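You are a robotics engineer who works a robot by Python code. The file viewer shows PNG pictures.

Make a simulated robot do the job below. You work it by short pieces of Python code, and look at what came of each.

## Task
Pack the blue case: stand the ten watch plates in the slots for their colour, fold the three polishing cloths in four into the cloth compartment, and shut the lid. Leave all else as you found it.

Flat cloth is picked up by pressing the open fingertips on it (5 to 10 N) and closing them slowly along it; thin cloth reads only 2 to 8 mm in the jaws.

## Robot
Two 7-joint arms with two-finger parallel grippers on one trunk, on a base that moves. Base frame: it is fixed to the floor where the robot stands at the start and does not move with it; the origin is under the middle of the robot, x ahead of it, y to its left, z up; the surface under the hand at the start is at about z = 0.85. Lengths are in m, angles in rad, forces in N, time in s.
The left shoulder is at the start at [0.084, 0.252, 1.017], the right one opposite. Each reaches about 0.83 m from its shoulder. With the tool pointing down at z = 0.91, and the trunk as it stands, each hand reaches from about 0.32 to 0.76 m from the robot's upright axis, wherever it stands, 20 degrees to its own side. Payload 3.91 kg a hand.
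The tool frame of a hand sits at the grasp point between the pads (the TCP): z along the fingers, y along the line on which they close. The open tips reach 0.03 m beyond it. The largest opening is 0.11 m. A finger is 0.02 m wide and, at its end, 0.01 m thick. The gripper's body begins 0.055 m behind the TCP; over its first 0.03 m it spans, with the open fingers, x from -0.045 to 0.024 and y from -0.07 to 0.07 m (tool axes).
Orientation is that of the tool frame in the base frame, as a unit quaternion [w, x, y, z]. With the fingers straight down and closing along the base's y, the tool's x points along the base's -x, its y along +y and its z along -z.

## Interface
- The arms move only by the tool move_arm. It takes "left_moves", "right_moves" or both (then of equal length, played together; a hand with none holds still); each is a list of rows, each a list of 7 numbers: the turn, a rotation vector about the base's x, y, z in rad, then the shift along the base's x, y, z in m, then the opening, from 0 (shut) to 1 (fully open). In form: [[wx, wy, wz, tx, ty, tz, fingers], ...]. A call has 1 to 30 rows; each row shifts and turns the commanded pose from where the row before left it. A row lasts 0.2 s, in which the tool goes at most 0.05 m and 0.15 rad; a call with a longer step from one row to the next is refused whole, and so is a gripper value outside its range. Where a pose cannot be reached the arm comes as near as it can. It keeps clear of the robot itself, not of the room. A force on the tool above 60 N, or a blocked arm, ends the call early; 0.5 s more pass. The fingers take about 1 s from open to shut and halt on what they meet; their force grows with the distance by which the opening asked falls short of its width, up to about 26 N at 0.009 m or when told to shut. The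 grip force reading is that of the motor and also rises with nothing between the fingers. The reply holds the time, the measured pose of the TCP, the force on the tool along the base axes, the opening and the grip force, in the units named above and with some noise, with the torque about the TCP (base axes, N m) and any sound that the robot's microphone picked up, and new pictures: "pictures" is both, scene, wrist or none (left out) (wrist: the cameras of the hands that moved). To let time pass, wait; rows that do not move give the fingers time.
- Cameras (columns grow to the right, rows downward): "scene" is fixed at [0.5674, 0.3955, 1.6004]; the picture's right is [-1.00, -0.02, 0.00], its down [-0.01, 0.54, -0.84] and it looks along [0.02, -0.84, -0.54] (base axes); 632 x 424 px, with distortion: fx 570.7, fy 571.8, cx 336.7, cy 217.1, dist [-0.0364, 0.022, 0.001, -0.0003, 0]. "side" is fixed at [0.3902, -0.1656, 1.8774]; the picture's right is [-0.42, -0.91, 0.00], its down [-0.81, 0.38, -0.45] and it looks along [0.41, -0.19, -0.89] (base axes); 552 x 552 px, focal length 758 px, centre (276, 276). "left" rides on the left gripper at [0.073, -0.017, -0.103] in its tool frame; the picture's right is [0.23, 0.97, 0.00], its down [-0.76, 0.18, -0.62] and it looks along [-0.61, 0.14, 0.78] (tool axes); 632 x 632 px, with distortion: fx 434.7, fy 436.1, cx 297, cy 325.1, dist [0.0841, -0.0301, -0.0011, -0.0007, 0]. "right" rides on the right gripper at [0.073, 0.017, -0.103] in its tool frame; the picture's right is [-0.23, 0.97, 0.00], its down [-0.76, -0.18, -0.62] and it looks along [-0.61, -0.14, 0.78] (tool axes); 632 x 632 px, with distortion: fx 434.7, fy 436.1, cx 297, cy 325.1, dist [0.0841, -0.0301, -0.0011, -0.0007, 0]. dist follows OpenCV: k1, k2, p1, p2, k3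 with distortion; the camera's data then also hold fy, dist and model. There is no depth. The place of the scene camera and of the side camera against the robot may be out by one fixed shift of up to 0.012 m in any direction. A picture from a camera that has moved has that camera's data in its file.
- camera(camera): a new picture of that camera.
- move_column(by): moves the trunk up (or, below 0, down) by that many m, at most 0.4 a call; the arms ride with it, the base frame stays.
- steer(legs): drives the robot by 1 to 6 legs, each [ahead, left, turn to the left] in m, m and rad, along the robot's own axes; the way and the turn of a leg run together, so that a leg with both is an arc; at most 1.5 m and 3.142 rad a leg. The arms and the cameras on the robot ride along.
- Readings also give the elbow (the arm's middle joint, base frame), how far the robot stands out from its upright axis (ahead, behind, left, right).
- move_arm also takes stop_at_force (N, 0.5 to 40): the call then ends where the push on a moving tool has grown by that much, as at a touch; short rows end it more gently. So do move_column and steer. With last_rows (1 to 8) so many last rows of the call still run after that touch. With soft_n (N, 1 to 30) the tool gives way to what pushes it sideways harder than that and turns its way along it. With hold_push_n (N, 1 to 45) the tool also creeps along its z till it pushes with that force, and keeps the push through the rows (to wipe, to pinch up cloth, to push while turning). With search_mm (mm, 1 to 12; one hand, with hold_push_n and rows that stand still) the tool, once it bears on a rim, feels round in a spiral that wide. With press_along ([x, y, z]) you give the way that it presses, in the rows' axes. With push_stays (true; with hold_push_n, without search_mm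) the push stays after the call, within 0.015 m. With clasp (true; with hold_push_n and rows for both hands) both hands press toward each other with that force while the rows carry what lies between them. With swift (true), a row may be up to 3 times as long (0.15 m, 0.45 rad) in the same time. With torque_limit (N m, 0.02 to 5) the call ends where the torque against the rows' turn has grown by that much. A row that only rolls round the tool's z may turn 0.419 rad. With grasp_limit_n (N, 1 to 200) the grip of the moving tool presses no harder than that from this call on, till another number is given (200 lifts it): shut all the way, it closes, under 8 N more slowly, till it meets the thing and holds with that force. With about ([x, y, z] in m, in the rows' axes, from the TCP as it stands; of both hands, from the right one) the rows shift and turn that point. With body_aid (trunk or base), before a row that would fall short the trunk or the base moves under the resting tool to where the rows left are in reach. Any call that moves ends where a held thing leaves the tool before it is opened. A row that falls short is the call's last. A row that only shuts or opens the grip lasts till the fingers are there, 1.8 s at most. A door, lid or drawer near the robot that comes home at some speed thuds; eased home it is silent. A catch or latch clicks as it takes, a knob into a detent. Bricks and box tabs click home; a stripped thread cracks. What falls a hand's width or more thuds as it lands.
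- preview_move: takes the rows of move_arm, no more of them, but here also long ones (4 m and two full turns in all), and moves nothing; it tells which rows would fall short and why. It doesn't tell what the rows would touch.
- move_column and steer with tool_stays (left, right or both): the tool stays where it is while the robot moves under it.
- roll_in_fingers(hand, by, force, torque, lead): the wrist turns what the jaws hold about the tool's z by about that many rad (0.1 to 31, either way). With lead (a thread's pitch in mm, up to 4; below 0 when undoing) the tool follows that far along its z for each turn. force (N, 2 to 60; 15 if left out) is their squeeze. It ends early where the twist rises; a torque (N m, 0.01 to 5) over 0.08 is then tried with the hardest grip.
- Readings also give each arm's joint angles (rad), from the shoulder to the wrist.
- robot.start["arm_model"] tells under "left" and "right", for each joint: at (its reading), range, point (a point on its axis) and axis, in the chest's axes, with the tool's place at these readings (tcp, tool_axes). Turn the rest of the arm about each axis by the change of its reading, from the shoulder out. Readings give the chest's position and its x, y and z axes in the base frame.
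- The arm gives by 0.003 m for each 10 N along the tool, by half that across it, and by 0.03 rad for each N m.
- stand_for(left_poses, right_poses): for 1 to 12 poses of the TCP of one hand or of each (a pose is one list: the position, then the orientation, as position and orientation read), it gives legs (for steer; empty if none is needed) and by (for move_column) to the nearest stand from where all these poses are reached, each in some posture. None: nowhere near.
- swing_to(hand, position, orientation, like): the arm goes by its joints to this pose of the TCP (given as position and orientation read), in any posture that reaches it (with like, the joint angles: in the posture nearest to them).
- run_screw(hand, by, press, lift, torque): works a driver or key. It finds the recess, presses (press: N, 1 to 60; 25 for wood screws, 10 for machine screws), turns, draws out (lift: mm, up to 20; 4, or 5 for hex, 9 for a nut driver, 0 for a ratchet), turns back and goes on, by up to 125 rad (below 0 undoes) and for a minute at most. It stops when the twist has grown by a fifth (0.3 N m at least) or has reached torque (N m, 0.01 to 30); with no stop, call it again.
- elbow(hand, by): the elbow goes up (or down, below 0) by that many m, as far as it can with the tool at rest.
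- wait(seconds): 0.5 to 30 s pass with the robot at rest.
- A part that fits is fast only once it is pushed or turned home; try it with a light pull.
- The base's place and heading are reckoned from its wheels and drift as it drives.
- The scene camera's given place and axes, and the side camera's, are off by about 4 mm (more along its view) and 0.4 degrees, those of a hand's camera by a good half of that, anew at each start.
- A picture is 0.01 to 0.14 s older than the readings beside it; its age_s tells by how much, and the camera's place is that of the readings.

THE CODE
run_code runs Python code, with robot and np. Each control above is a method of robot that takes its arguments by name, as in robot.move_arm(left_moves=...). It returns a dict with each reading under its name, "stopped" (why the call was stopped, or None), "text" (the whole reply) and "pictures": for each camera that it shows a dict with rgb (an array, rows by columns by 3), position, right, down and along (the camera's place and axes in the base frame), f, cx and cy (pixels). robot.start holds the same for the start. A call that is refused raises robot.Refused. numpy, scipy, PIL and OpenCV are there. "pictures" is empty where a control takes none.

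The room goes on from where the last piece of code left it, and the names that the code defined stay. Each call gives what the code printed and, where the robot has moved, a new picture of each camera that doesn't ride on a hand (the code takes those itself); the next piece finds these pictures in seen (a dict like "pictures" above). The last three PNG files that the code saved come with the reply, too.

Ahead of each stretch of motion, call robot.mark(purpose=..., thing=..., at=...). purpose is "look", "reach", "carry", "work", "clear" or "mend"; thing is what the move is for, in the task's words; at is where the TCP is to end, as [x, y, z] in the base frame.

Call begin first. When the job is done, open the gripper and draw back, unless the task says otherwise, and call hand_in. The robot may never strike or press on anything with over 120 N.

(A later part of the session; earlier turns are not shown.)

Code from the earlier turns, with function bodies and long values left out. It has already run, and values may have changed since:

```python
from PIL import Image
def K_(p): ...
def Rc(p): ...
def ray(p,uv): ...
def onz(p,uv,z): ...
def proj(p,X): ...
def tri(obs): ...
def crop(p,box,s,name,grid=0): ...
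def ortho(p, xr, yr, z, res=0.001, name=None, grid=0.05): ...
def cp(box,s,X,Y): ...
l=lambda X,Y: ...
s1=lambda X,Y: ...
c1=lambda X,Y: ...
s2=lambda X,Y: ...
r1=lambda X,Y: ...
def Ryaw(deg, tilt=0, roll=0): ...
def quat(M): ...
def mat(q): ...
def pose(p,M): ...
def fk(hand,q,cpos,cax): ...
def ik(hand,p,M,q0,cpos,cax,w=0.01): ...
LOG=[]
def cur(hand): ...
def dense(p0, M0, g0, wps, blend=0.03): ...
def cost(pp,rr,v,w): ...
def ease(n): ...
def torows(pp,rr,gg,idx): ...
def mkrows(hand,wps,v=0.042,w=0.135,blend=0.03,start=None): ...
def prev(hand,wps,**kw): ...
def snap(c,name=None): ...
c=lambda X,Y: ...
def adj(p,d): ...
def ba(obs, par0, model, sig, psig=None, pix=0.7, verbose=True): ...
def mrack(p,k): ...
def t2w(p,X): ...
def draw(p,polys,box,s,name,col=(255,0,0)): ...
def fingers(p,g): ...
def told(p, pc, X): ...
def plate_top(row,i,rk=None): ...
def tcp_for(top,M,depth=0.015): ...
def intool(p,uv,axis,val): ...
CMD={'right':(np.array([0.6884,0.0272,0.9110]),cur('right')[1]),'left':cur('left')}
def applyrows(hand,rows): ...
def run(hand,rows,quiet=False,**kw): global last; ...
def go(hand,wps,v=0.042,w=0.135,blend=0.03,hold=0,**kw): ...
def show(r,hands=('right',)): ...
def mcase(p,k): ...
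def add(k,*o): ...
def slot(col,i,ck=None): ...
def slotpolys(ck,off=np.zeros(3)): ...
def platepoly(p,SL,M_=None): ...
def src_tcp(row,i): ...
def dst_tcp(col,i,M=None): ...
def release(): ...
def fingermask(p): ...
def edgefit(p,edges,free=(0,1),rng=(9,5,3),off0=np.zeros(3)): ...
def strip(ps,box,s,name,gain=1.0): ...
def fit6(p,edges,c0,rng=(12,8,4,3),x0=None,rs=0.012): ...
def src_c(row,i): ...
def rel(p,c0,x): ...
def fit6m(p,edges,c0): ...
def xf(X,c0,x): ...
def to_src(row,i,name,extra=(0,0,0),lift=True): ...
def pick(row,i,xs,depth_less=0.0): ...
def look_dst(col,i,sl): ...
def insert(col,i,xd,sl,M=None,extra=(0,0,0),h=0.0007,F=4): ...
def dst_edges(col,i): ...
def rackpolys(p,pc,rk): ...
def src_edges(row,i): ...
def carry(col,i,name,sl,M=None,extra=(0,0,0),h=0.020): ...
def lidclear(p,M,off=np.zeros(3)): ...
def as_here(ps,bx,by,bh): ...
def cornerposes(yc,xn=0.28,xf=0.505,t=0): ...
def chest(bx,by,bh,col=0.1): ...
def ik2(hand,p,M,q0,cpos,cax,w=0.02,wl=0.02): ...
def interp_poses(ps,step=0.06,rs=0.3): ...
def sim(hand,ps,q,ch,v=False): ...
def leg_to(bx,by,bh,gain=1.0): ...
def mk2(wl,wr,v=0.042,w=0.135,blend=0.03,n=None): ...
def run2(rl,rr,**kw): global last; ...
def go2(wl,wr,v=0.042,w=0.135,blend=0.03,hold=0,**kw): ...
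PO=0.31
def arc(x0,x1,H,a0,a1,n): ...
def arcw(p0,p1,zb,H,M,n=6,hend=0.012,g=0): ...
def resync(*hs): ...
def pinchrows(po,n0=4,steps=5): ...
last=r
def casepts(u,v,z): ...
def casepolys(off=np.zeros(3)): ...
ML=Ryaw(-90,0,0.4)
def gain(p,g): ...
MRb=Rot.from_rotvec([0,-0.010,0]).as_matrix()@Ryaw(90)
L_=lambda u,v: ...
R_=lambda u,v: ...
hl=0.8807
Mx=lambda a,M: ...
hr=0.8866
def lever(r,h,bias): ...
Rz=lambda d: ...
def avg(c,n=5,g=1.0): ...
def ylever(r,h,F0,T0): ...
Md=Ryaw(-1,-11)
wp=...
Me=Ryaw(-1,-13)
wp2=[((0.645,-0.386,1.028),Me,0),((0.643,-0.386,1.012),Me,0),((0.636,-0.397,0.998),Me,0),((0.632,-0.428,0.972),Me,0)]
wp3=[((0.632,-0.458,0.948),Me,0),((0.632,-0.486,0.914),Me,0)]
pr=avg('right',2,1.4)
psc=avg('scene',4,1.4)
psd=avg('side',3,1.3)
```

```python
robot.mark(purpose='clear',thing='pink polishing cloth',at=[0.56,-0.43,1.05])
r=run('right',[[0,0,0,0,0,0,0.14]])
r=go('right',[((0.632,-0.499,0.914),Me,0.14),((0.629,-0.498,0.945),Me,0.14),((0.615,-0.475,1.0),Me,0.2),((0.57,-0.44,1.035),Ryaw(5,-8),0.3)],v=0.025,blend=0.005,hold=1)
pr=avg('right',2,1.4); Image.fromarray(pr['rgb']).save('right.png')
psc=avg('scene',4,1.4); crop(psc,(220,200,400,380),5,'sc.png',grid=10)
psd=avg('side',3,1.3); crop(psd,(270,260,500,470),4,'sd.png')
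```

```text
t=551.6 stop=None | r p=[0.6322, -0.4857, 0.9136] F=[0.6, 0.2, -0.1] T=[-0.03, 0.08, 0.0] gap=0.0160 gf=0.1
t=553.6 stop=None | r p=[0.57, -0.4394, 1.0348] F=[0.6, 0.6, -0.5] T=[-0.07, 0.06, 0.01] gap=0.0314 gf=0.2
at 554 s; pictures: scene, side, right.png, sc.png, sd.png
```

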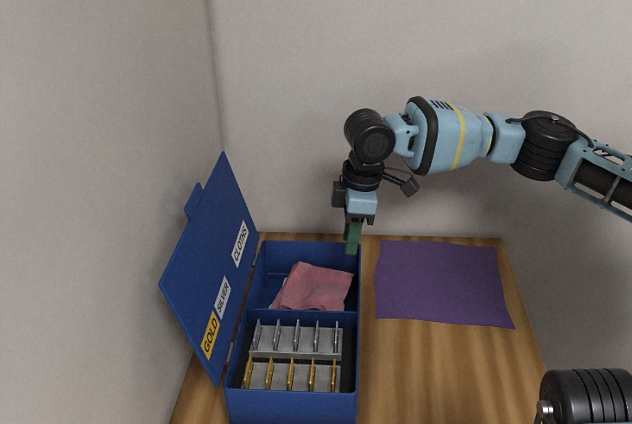

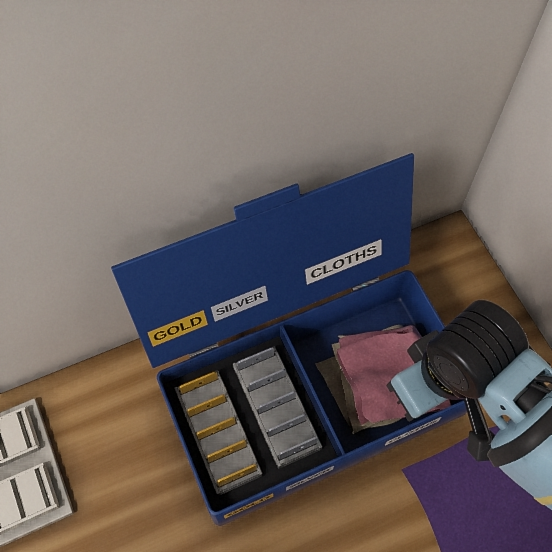

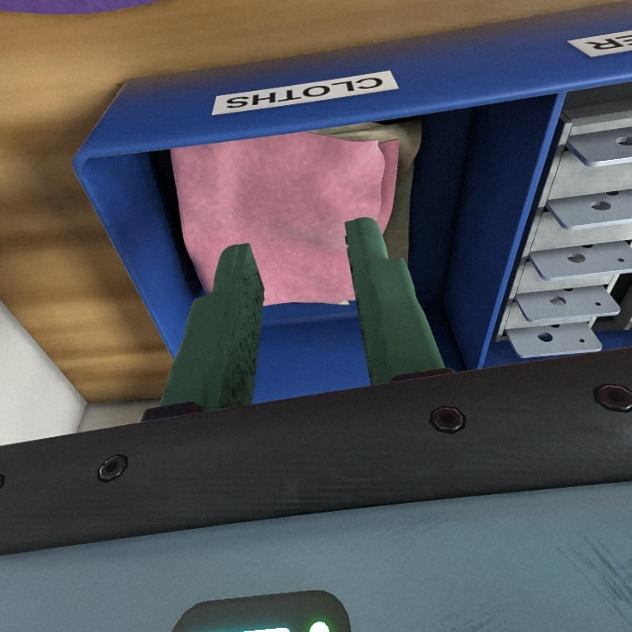

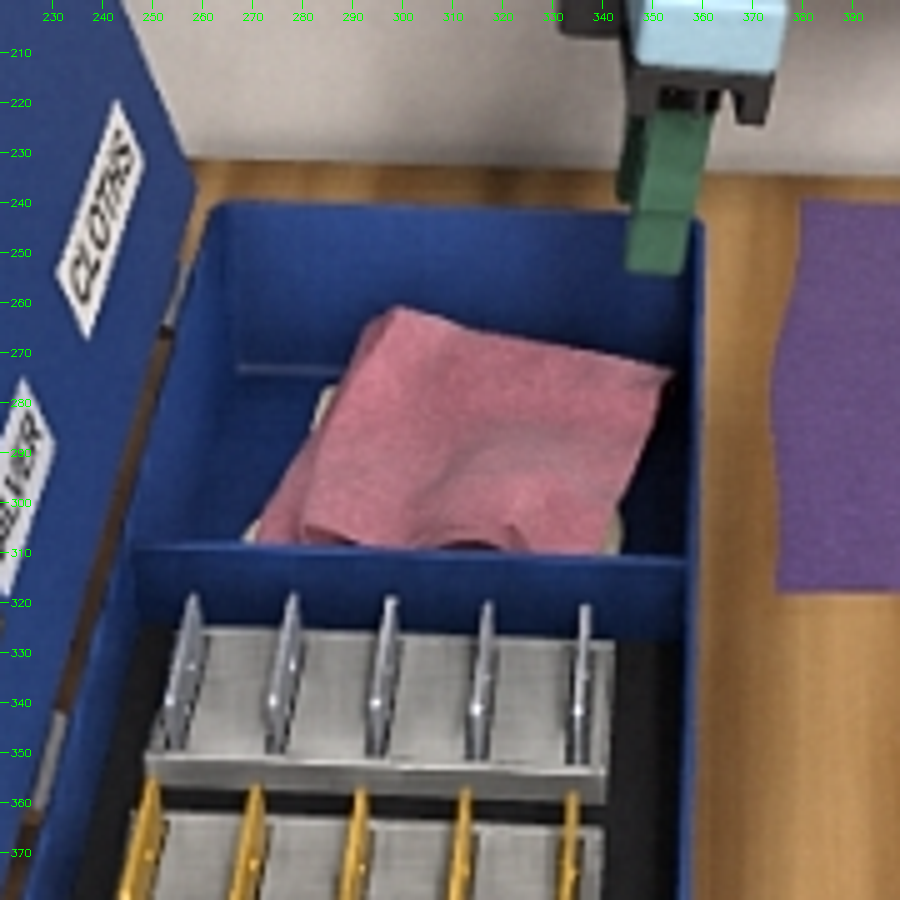

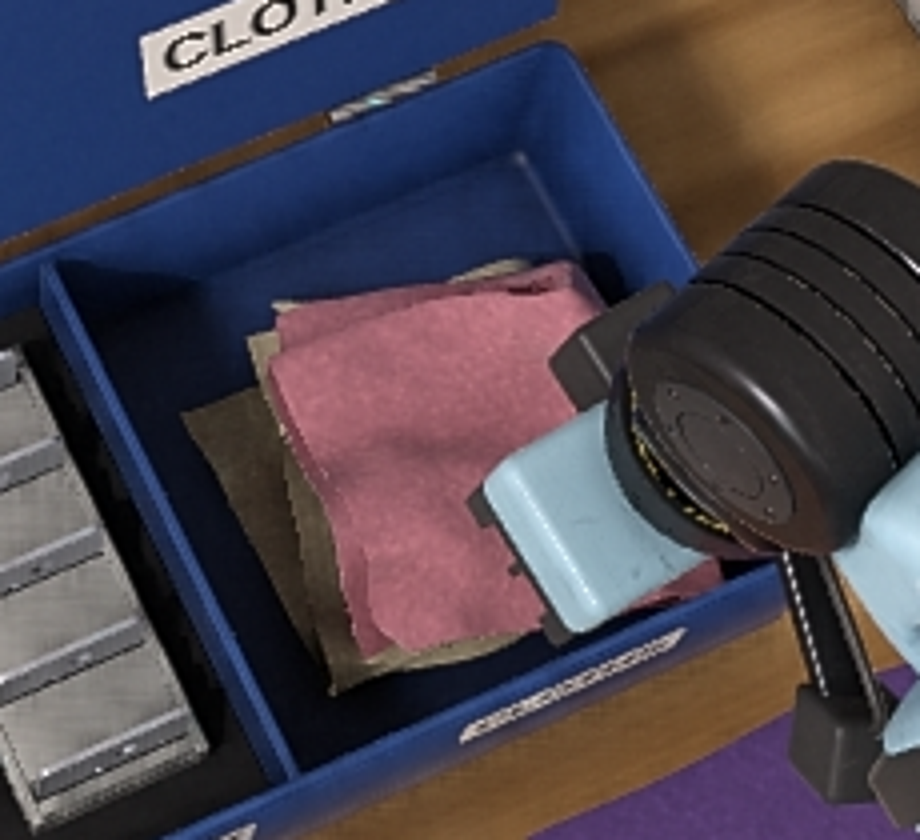

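```python
psc=avg('scene',5,1.6); crop(psc,(360,220,530,340),6,'sc.png',grid=10)
a=ortho(psc,(0.22,0.56),(-0.72,-0.36),0.853,res=0.0005,name='o_s.png',grid=0.02)
print(last['right_elbow'],last['right_joint angles'])
for q in LOG:
    if 'right_elbow' in q and q['right_elbow'][1]<-0.56 and q['time']>200: print(round(q['time']),np.round(q['right_position'],3),q['right_elbow'])
```

```text
[0.244, -0.502, 1.1791] [2.337, 0.714, -1.707, 1.073, 1.693, -1.562, 0.208]
208 [ 0.293 -0.337  0.95 ] [0.1261, -0.598, 1.1201]
209 [ 0.278 -0.342  0.894] [0.111, -0.6041, 1.1]
210 [ 0.278 -0.342  0.886] [0.112, -0.6029, 1.097]
217 [ 0.278 -0.342  0.886] [0.1119, -0.6031, 1.0961]
220 [ 0.384 -0.346  0.968] [0.1749, -0.572, 1.1179]
231 [ 0.418 -0.35   0.891] [0.1898, -0.5601, 1.0869]
251 [ 0.405 -0.347  0.901] [0.1831, -0.5649, 1.085]
252 [ 0.405 -0.347  0.901] [0.1831, -0.5649, 1.085]
274 [ 0.352 -0.36   0.964] [0.146, -0.5881, 1.1169]
280 [ 0.292 -0.365  0.901] [0.0991, -0.608, 1.0969]
280 [ 0.292 -0.365  0.901] [0.0991, -0.608, 1.0969]
282 [ 0.349 -0.368  0.961] [0.138, -0.5921, 1.116]
283 [ 0.355 -0.376  0.892] [0.136, -0.5931, 1.0921]
284 [ 0.355 -0.376  0.886] [0.1361, -0.593, 1.09]
286 [ 0.342 -0.375  0.887] [0.1281, -0.596, 1.0898]
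287 [ 0.341 -0.375  0.887] [0.126, -0.5971, 1.0901]
294 [ 0.34  -0.375  0.886] [0.125, -0.597, 1.09]
294 [ 0.34  -0.375  0.887] [0.125, -0.597, 1.09]
296 [ 0.345 -0.362  1.016] [0.1489, -0.587, 1.127]
360 [ 0.43  -0.429  0.933] [0.16, -0.5811, 1.1341]
363 [ 0.43  -0.429  0.933] [0.1601, -0.5802, 1.136]
363 [ 0.43  -0.429  0.933] [0.1601, -0.5802, 1.136]
364 [ 0.43  -0.429  0.933] [0.1601, -0.5802, 1.136]
365 [ 0.43  -0.429  0.933] [0.1601, -0.5802, 1.136]
367 [ 0.43  -0.429  0.933] [0.1601, -0.5802, 1.136]
368 [ 0.43  -0.429  0.933] [0.1601, -0.5802, 1.136]
370 [ 0.43  -0.429  0.933] [0.1601, -0.5802, 1.136]
371 [ 0.43  -0.429  0.933] [0.1601, -0.5802, 1.136]
372 [ 0.424 -0.415  0.949] [0.1621, -0.5791, 1.141]
381 [ 0.394 -0.355  0.96 ] [0.1729, -0.5708, 1.149]
392 [ 0.411 -0.344  0.888] [0.191, -0.5609, 1.123]
401 [ 0.285 -0.332  0.899] [0.128, -0.5971, 1.123]
402 [ 0.285 -0.331  0.899] [0.13, -0.5961, 1.123]
404 [ 0.366 -0.333  0.963] [0.171, -0.5721, 1.1508]
405 [ 0.365 -0.343  0.891] [0.1671, -0.5771, 1.125]
406 [ 0.365 -0.343  0.887] [0.1681, -0.5761, 1.1231]
412 [ 0.365 -0.342  0.887] [0.167, -0.5769, 1.1221]
414 [ 0.364 -0.343  0.887] [0.167, -0.5769, 1.1221]
421 [ 0.351 -0.347  0.896] [0.154, -0.584, 1.119]
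421 [ 0.351 -0.347  0.896] [0.154, -0.584, 1.119]
423 [ 0.389 -0.346  0.969] [0.1759, -0.569, 1.1491]
438 [ 0.43  -0.27   1.028] [0.1821, -0.567, 1.123]
at 554 s; pictures: sc.png, o_s.png
```

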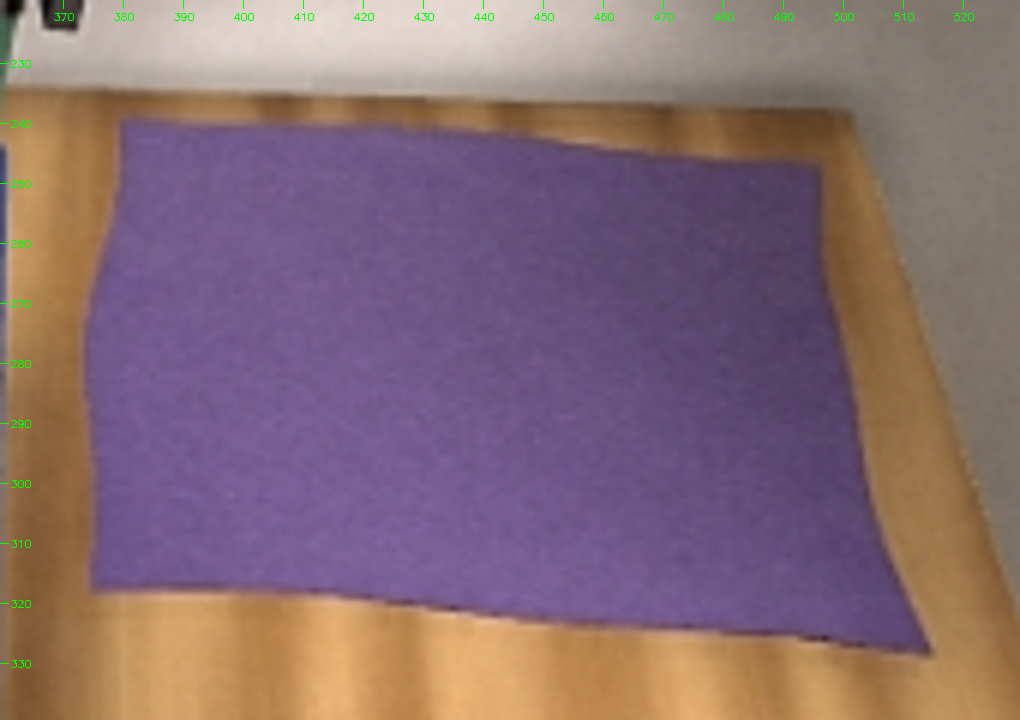

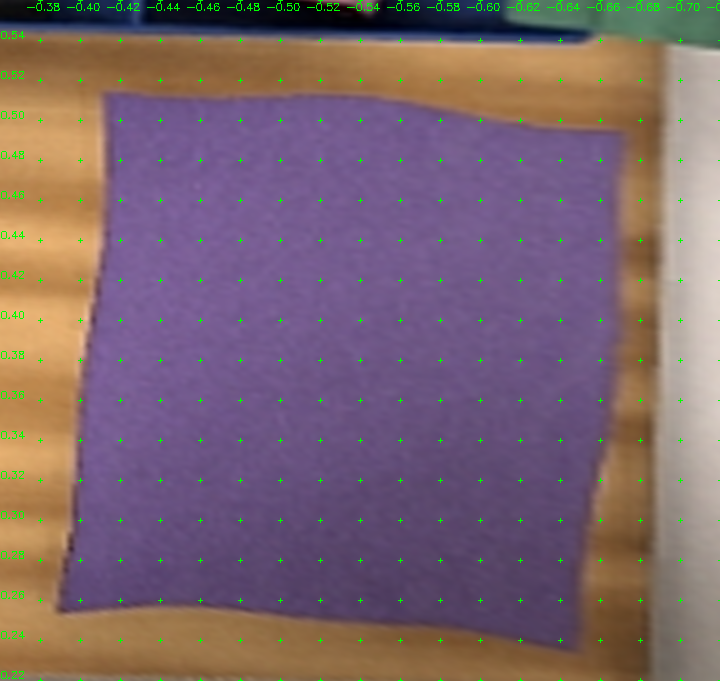

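```python
Mq=Rz(-5)@MRb
robot.mark(purpose='reach',thing='purple polishing cloth',at=[0.390,-0.424,hr])
wp=[((0.47,-0.425,1.01),Ryaw(45,-2),PO),((0.392,-0.422,0.935),Mq,PO)]
prev('right',wp+[((0.39,-0.424,0.887),Mq,PO),((0.39,-0.10,0.895),MRb,PO)])
r=go('right',wp,v=0.04,w=0.14,hold=1)
print(r['right_elbow'])
pr=avg('right',3,1.6); Image.fromarray(pr['rgb']).save('right.png')
a=ortho(pr,(0.22,0.56),(-0.56,-0.30),0.859,res=0.0004,name='o_r.png',grid=0.02)
```

```text
21 every row is in reach
t=556.4 stop=None | r p=[0.3913, -0.4219, 0.9341] F=[0.6, 0.6, -0.1] T=[-0.07, 0.09, 0.01] gap=0.0342 gf=0.1
[0.134, -0.594, 1.134]
at 556 s; pictures: scene, side, right.png, o_r.png
```

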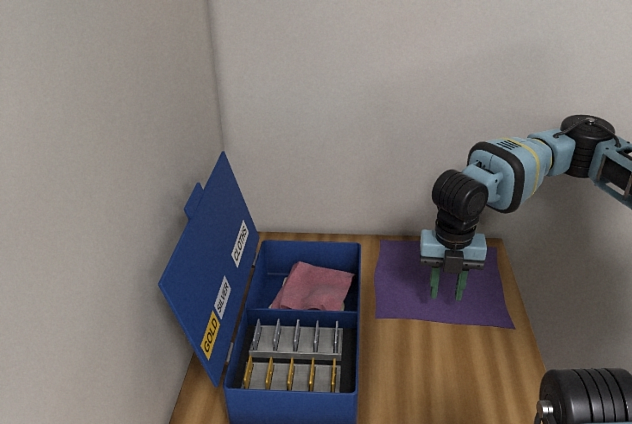

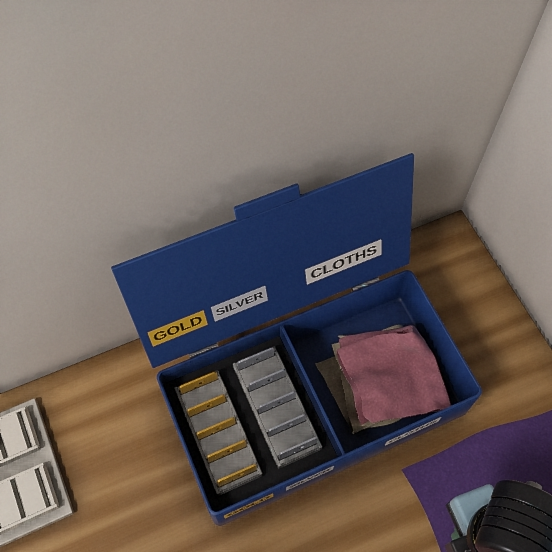

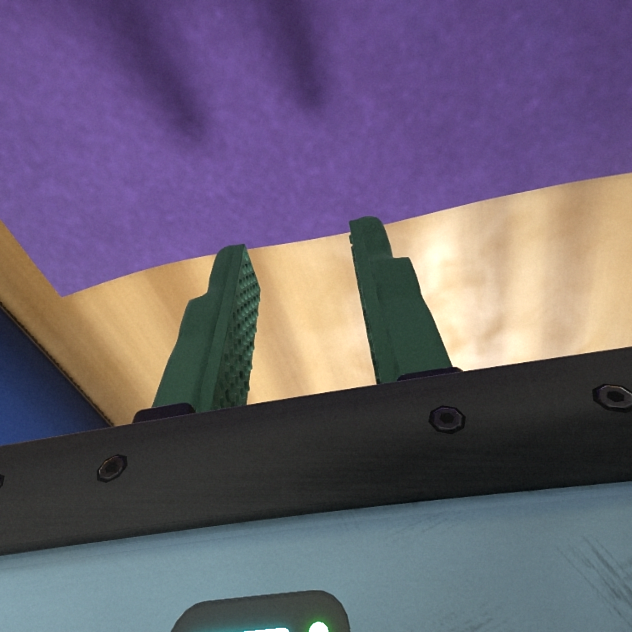

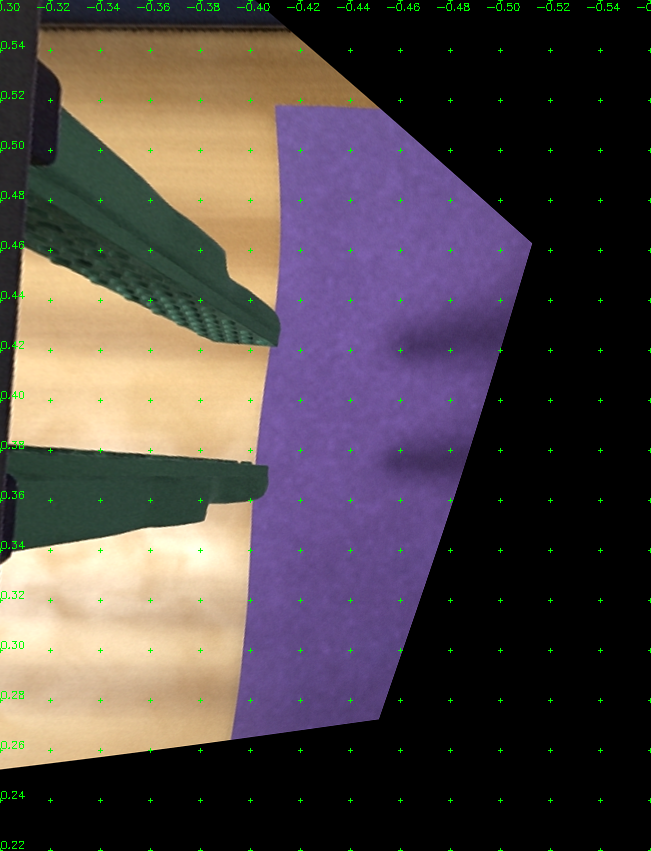

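```python
r=go('right',[((0.388,-0.425,hr+0.005),Mq,PO)],v=0.025)
F0=np.array(r['right_contact_force']);T0=np.array(r['right_wrist_torque'])
r=run('right',[[0,0,0,0,0,0,PO]]*4,hold_push_n=7)
lv=ylever(r,'right',F0,T0); print(lv)
if abs(lv[0])<0.014:
    r=run('right',[[0,0,0,0,0,0,0.22],[0,0,0,0,0,0,0.13],[0,0,0,0,0,0,0.0]],hold_push_n=7)
    CMD['right']=(cur('right')[0]-[0,0,0.002],CMD['right'][1])
    r=run('right',[[0,0,0,0,0,0.002,0]]*3)
pr=avg('right',2,1.6); Image.fromarray(pr['rgb']).save('right.png')
```

```text
t=557.3 stop=None | r p=[0.3881, -0.4247, 0.8913] F=[0.6, 0.5, -0.1] T=[-0.06, 0.09, 0.01] gap=0.0342 gf=0.1
resync [-0.0001 -0.0003  0.0046]
t=558.3 stop=None | r p=[0.3881, -0.4247, 0.887] F=[-0.5, -0.4, 8.9] T=[-0.03, 0.16, 0.03] gap=0.0342 gf=0.1
(np.float64(0.005), np.float64(-0.0059))
resync [-0.0003 -0.0003  0.    ]
t=560.1 stop=None | r p=[0.3884, -0.4244, 0.887] F=[1.6, -0.1, 7.7] T=[-0.04, 0.04, 0.0] gap=0.0016 gf=25.7
t=561.0 stop=None | r p=[0.3875, -0.4244, 0.8893] F=[0.5, 0.6, 0.1] T=[-0.07, 0.1, 0.0] gap=0.0013 gf=25.8
at 561 s; pictures: scene, side, right.png
```

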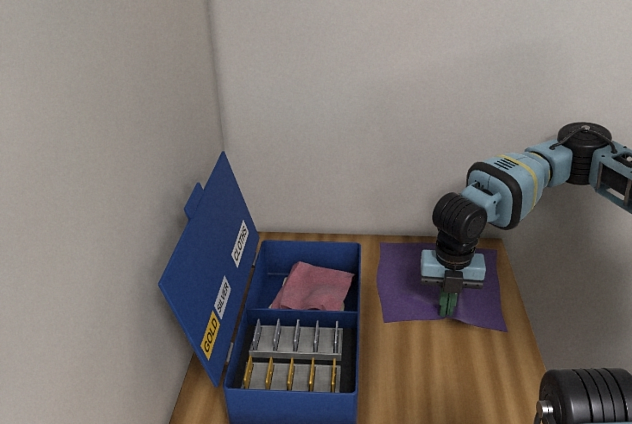

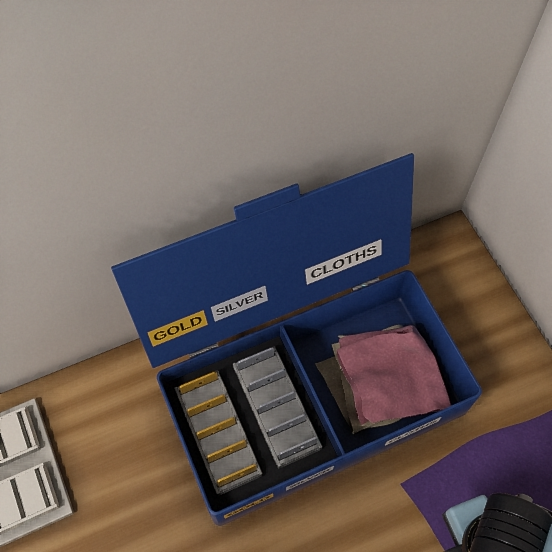

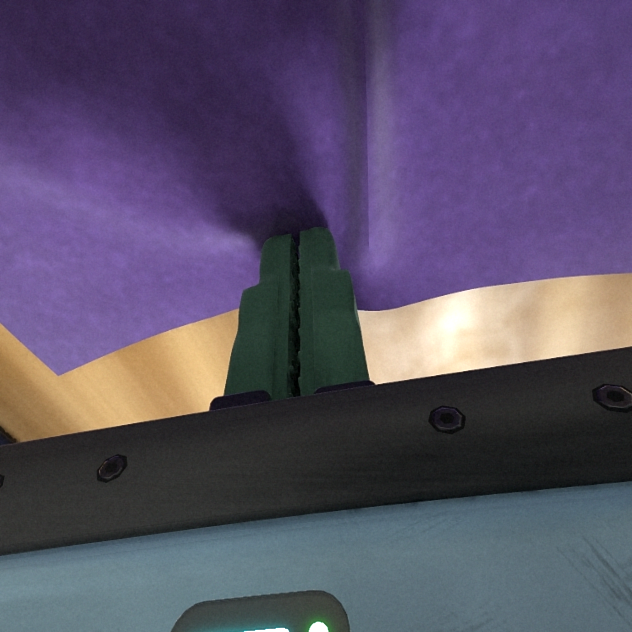

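```python
pr0=avg('right',3,2.0); crop(pr0,(180,120,460,400),3,'r_c0.png')
r=go('right',[((0.388,-0.421,hr+0.015),Mq,0)],v=0.012,hold=1)
pr=avg('right',3,2.0); crop(pr,(180,120,460,400),3,'r_c.png')
psc=avg('scene',5,1.7); crop(psc,(370,230,530,340),6,'sc.png',grid=10)
```

```text
t=561.7 stop=None | r p=[0.387, -0.4212, 0.9] F=[0.4, 0.5, -0.1] T=[-0.06, 0.08, 0.0] gap=0.0013 gf=26.0
at 562 s; pictures: scene, side, r_c0.png, r_c.png, sc.png
```

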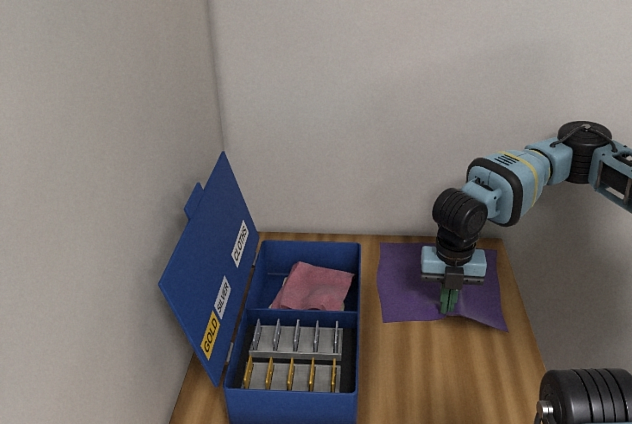

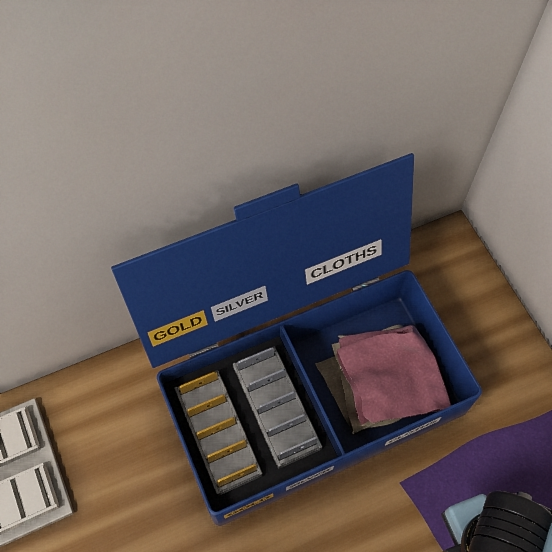

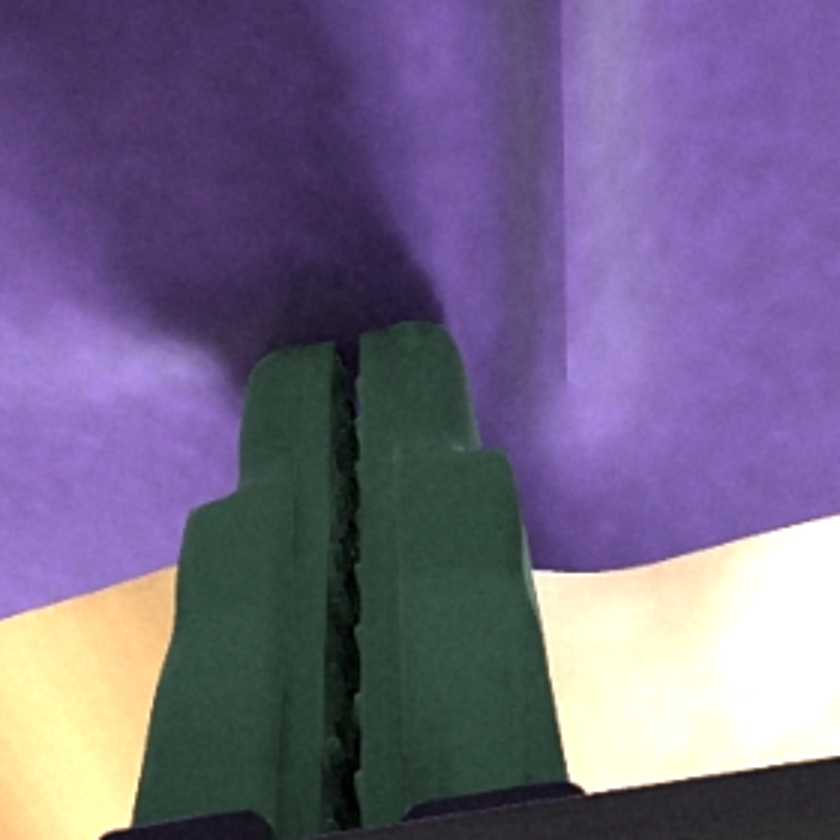

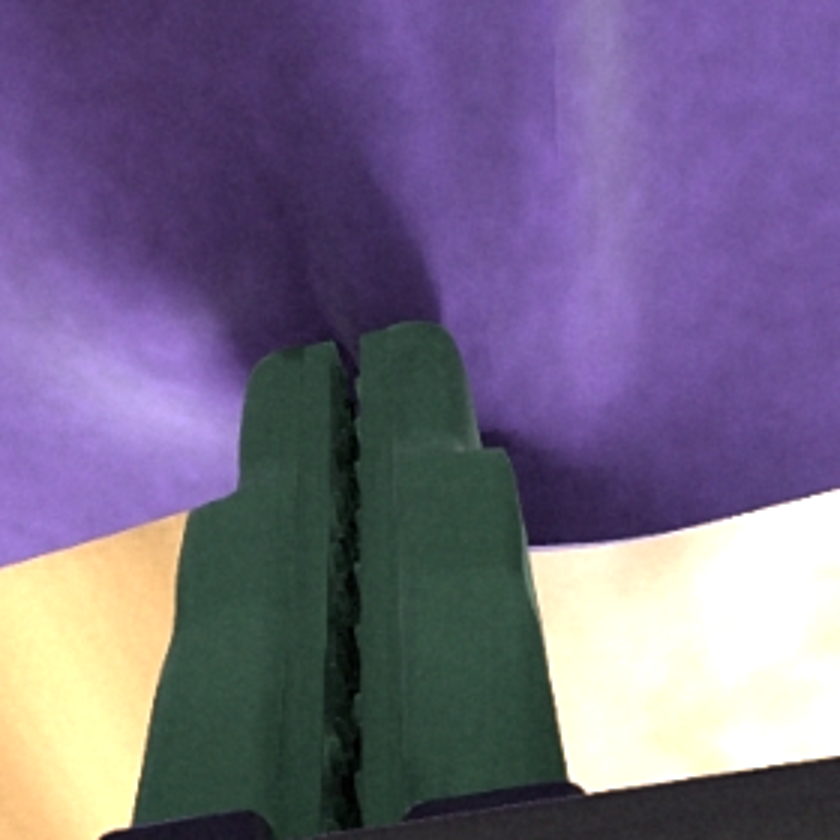

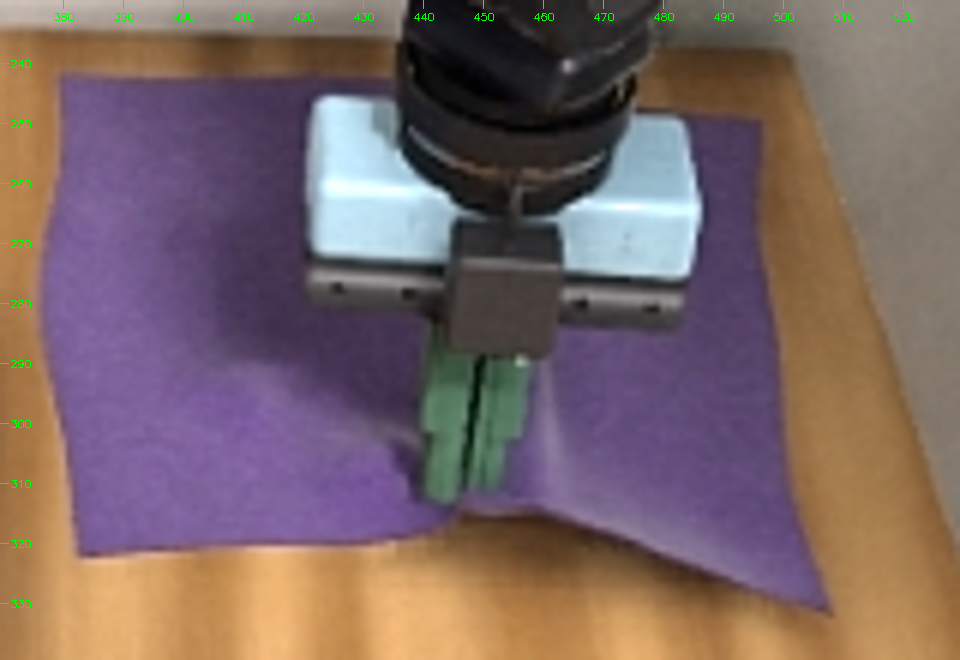

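```python
robot.mark(purpose='carry',thing='purple polishing cloth',at=[0.39,-0.105,hr+0.006])
r=go('right',[((0.389,-0.39,hr+0.010),Mq,0),((0.390,-0.105,hr+0.008),MRb,0)],v=0.024,hold=1)
pr=avg('right',3,1.8); Image.fromarray(pr['rgb']).save('right.png')
psc=avg('scene',5,1.7); crop(psc,(350,260,600,424),4,'sc.png',grid=10)
pl=avg('left',3,1.6); Image.fromarray(pl['rgb']).save('left.png')
```

```text
t=565.0 stop=None | r p=[0.3898, -0.1052, 0.8928] F=[0.4, 0.2, 0.0] T=[-0.05, 0.06, -0.01] gap=0.0013 gf=26.0
at 565 s; pictures: scene, side, right.png, sc.png, left.png
```

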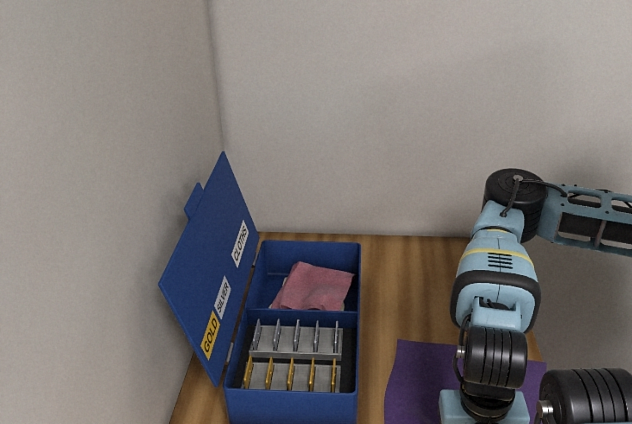

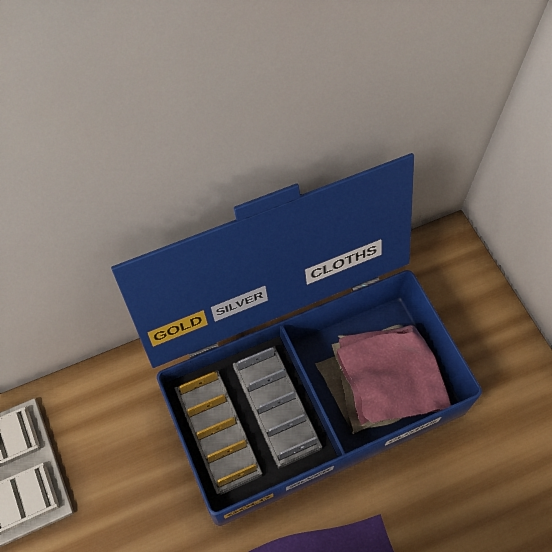

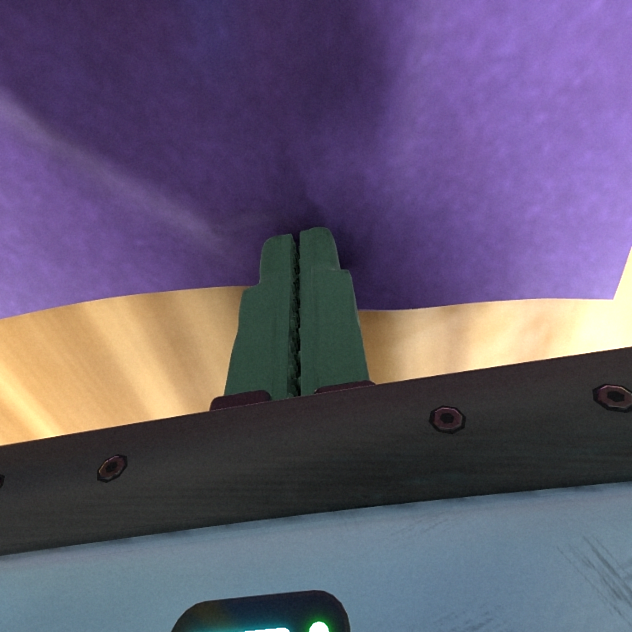

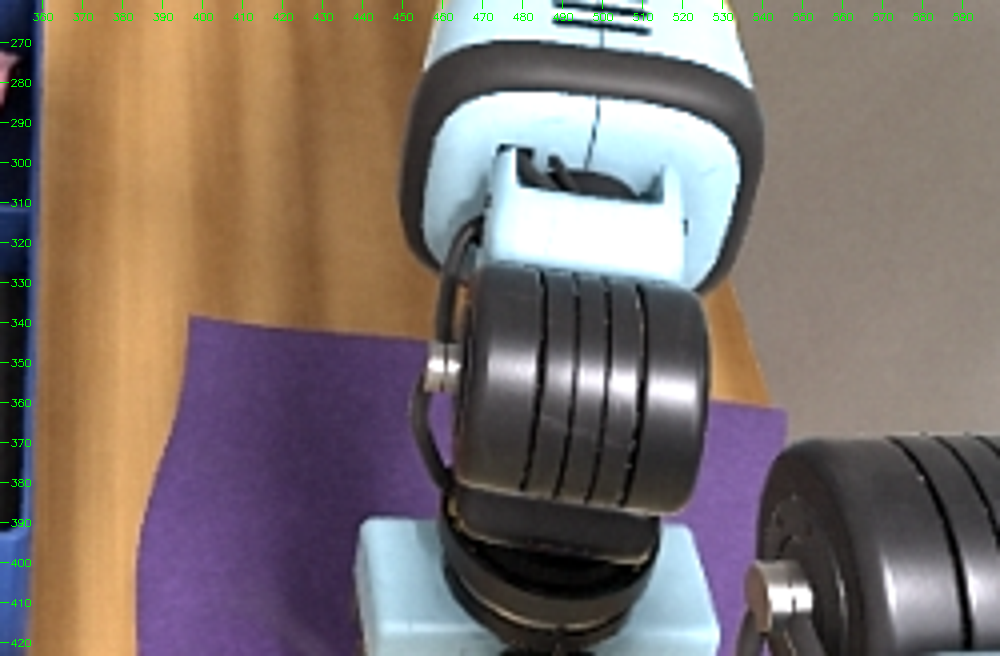

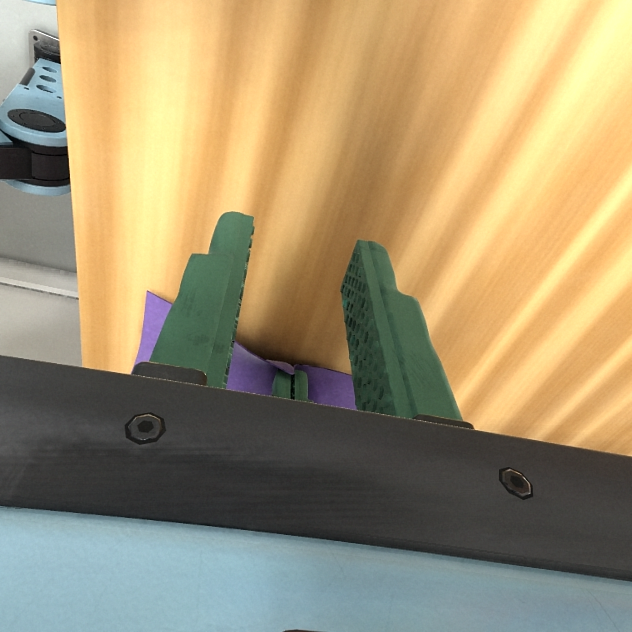

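```python
cs=onz(psc,[(397,339),(546,362)],0.853)+[0.006,0,0]; print(cs.round(3))
print(onz(pr,[(612,298),(0,317),(360,310),(245,287)],0.859).round(3)); print(onz(pl,[(147,290),(352,375)],0.853).round(3))
mid=cs.mean(0); d=np.array([0.39,-0.084,0])-mid*[1,1,0]; d[2]=0; d/=np.linalg.norm(d); ang=np.degrees(np.arctan2(-d[0],d[1])); print(mid,ang)
pR=mid+0.021*d
robot.mark(purpose='reach',thing='purple polishing cloth',at=[float(pR[0]),float(pR[1]),hr])
r=run('right',[[0,0,0,0,0,-0.004,0],[0,0,0,0,0,-0.002,0.2],[0,0,0,0,0,0,PO]])
MLp=Rz(ang)@ML; MRp=Rz(ang)@MRb
wr=[((0.39,-0.112,hr+0.04),MRb,PO),((0.38,-0.22,hr+0.065),MRp,PO),((pR[0],pR[1],hr+0.055),MRp,PO)]
wl=[((0.375,0.0,0.98),ML,PO),((0.388,-0.10,hl+0.06),MLp,PO)]
rl,rr=mk2(wl,wr,v=0.036)
pL_=CMD['left'][0]+np.cumsum(np.array(rl)[:,3:6],0); pR_=CMD['right'][0]+np.cumsum(np.array(rr)[:,3:6],0)
print((pL_-pR_)[:,1].round(3))
```

```text
[[ 0.481 -0.358  0.853]
 [ 0.225 -0.307  0.853]]
[[ 0.282 -0.058  0.859]
 [ 0.508 -0.103  0.859]
 [ 0.372 -0.074  0.859]
 [ 0.413 -0.095  0.859]]
[[ 0.281 -0.053  0.853]
 [ 0.442 -0.098  0.853]]
[ 0.3532 -0.3322  0.853 ] -8.439731383821725
t=565.6 stop=None | r p=[0.3894, -0.1049, 0.8871] F=[0.5, 0.5, 1.2] T=[-0.07, 0.06, 0.02] gap=0.0342 gf=0.0
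[0.157 0.154 0.164 0.175 0.186 0.196 0.206 0.211]
at 566 s; pictures: scene, side
```

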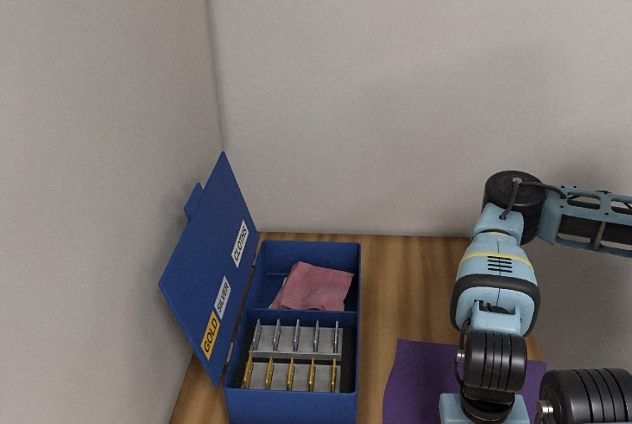

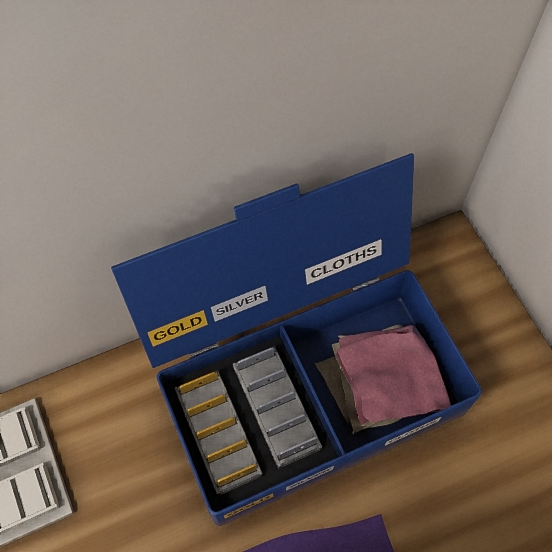

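```python
r=go2(wl,wr,v=0.036,hold=1)
pr=avg('right',3,1.7); pl=avg('left',3,1.6)
a=ortho(pl,(0.20,0.56),(-0.26,0.0),0.853,res=0.0005,name='o_l.png',grid=0.02)
b=ortho(pr,(0.20,0.56),(-0.42,-0.16),0.859,res=0.0005,grid=0.02)
Image.fromarray(np.hstack([a,b])).save('o_l.png')
Image.fromarray(np.hstack([pl['rgb'],pr['rgb']])).save('lr.png')
```

```text
t=567.7 stop=None | l p=[0.3876, -0.0992, 0.9388] F=[0.1, 0.9, 0.0] T=[-0.13, 0.01, 0.01] gap=0.0326 gf=0.2 | r p=[0.3563, -0.3118, 0.9401] F=[0.8, 0.6, -0.2] T=[-0.08, 0.11, 0.01] gap=0.0342 gf=0.1
at 568 s; pictures: scene, side, o_l.png, lr.png
```

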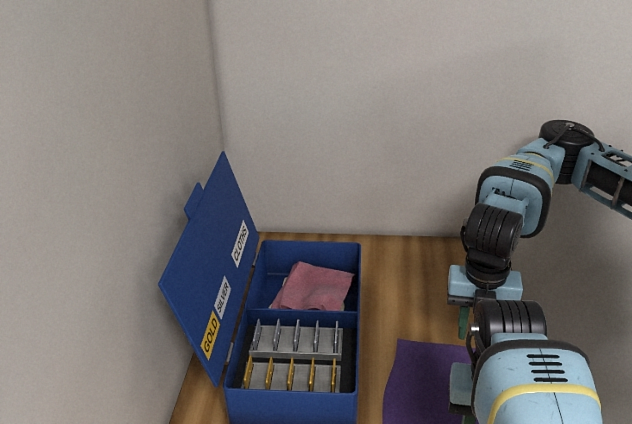

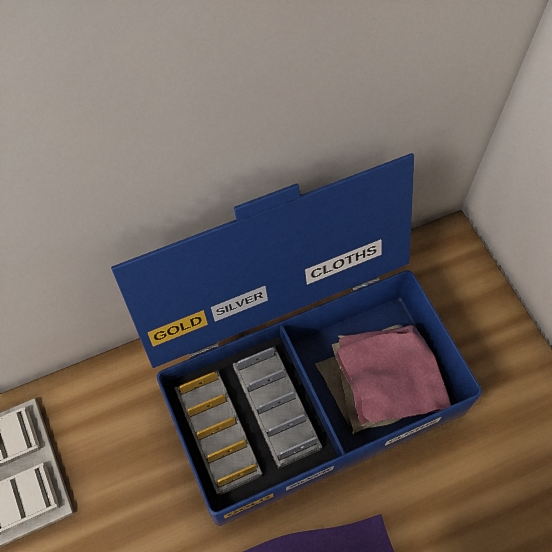

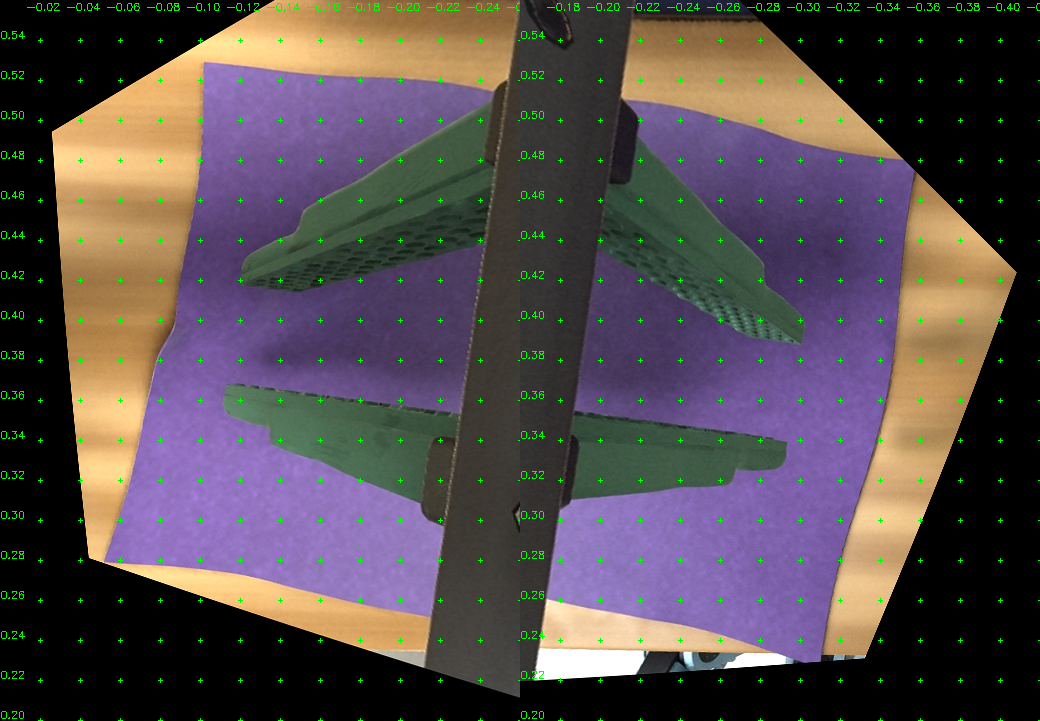

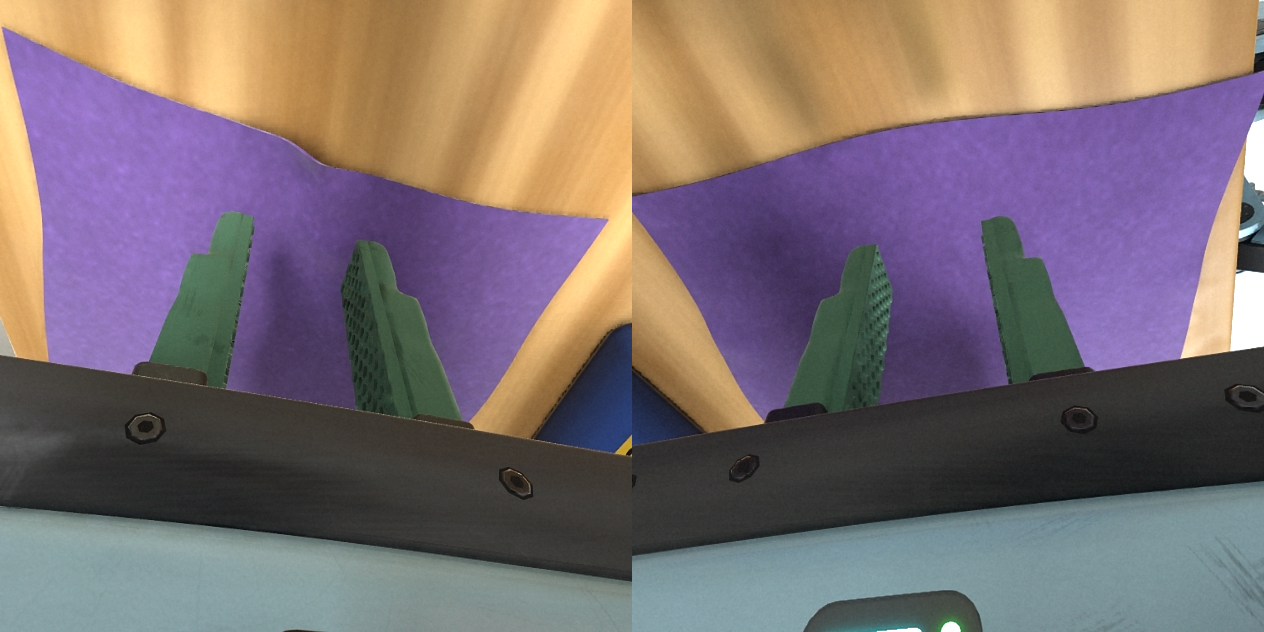

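```python
MLp=Rz(-10.5)@ML; MRp=Rz(-10.5)@MRb; PW=0.37
r=go2([((0.399,-0.109,hl+0.005),MLp,PW)],[((0.3573,-0.3214,hr+0.005),MRp,PW)],v=0.025)
Z={h:(np.array(r[h+'_contact_force']),np.array(r[h+'_wrist_torque'])) for h in('left','right')}
st=[[0,0,0,0,0,0,PW]]*5
r=run2(st,st,hold_push_n=7)
lv={h:ylever(r,h,*Z[h]) for h in Z}; print(lv)
if max(abs(v[0]) for v in lv.values())<0.014:
    rows=[[0,0,0,0,0,0,float(g)] for g in np.linspace(0.33,0.12,6)]
    r=run2(rows,rows,hold_push_n=7)
pr=avg('right',2,1.8); pl=avg('left',2,1.7); Image.fromarray(np.hstack([pl['rgb'],pr['rgb']])).save('lr.png')
```

```text
t=569.1 stop=None | l p=[0.3988, -0.1085, 0.8841] F=[0.1, 0.7, 0.1] T=[-0.09, 0.01, 0.02] gap=0.0406 gf=0.1 | r p=[0.3565, -0.3221, 0.8898] F=[0.7, 0.4, -0.2] T=[-0.04, 0.1, 0.01] gap=0.0400 gf=0.2
t=570.4 stop=None | l p=[0.3986, -0.1085, 0.8808] F=[0.5, 1.2, 6.5] T=[-0.08, -0.02, 0.0] gap=0.0406 gf=0.7 | r p=[0.357, -0.322, 0.8865] F=[0.0, -0.6, 7.7] T=[-0.12, 0.14, 0.02] gap=0.0397 gf=0.1
{'left': (np.float64(0.003), np.float64(-0.0003)), 'right': (np.float64(0.0015), np.float64(0.0066))}
t=577.6 stop=None | l p=[0.3982, -0.1087, 0.8808] F=[0.4, 1.4, 6.6] T=[-0.07, 0.02, 0.01] gap=0.0134 gf=2.2 | r p=[0.3572, -0.3215, 0.8867] F=[0.3, -0.4, 8.4] T=[-0.12, 0.1, 0.0] gap=0.0112 gf=1.2
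at 578 s; pictures: scene, side, lr.png
```

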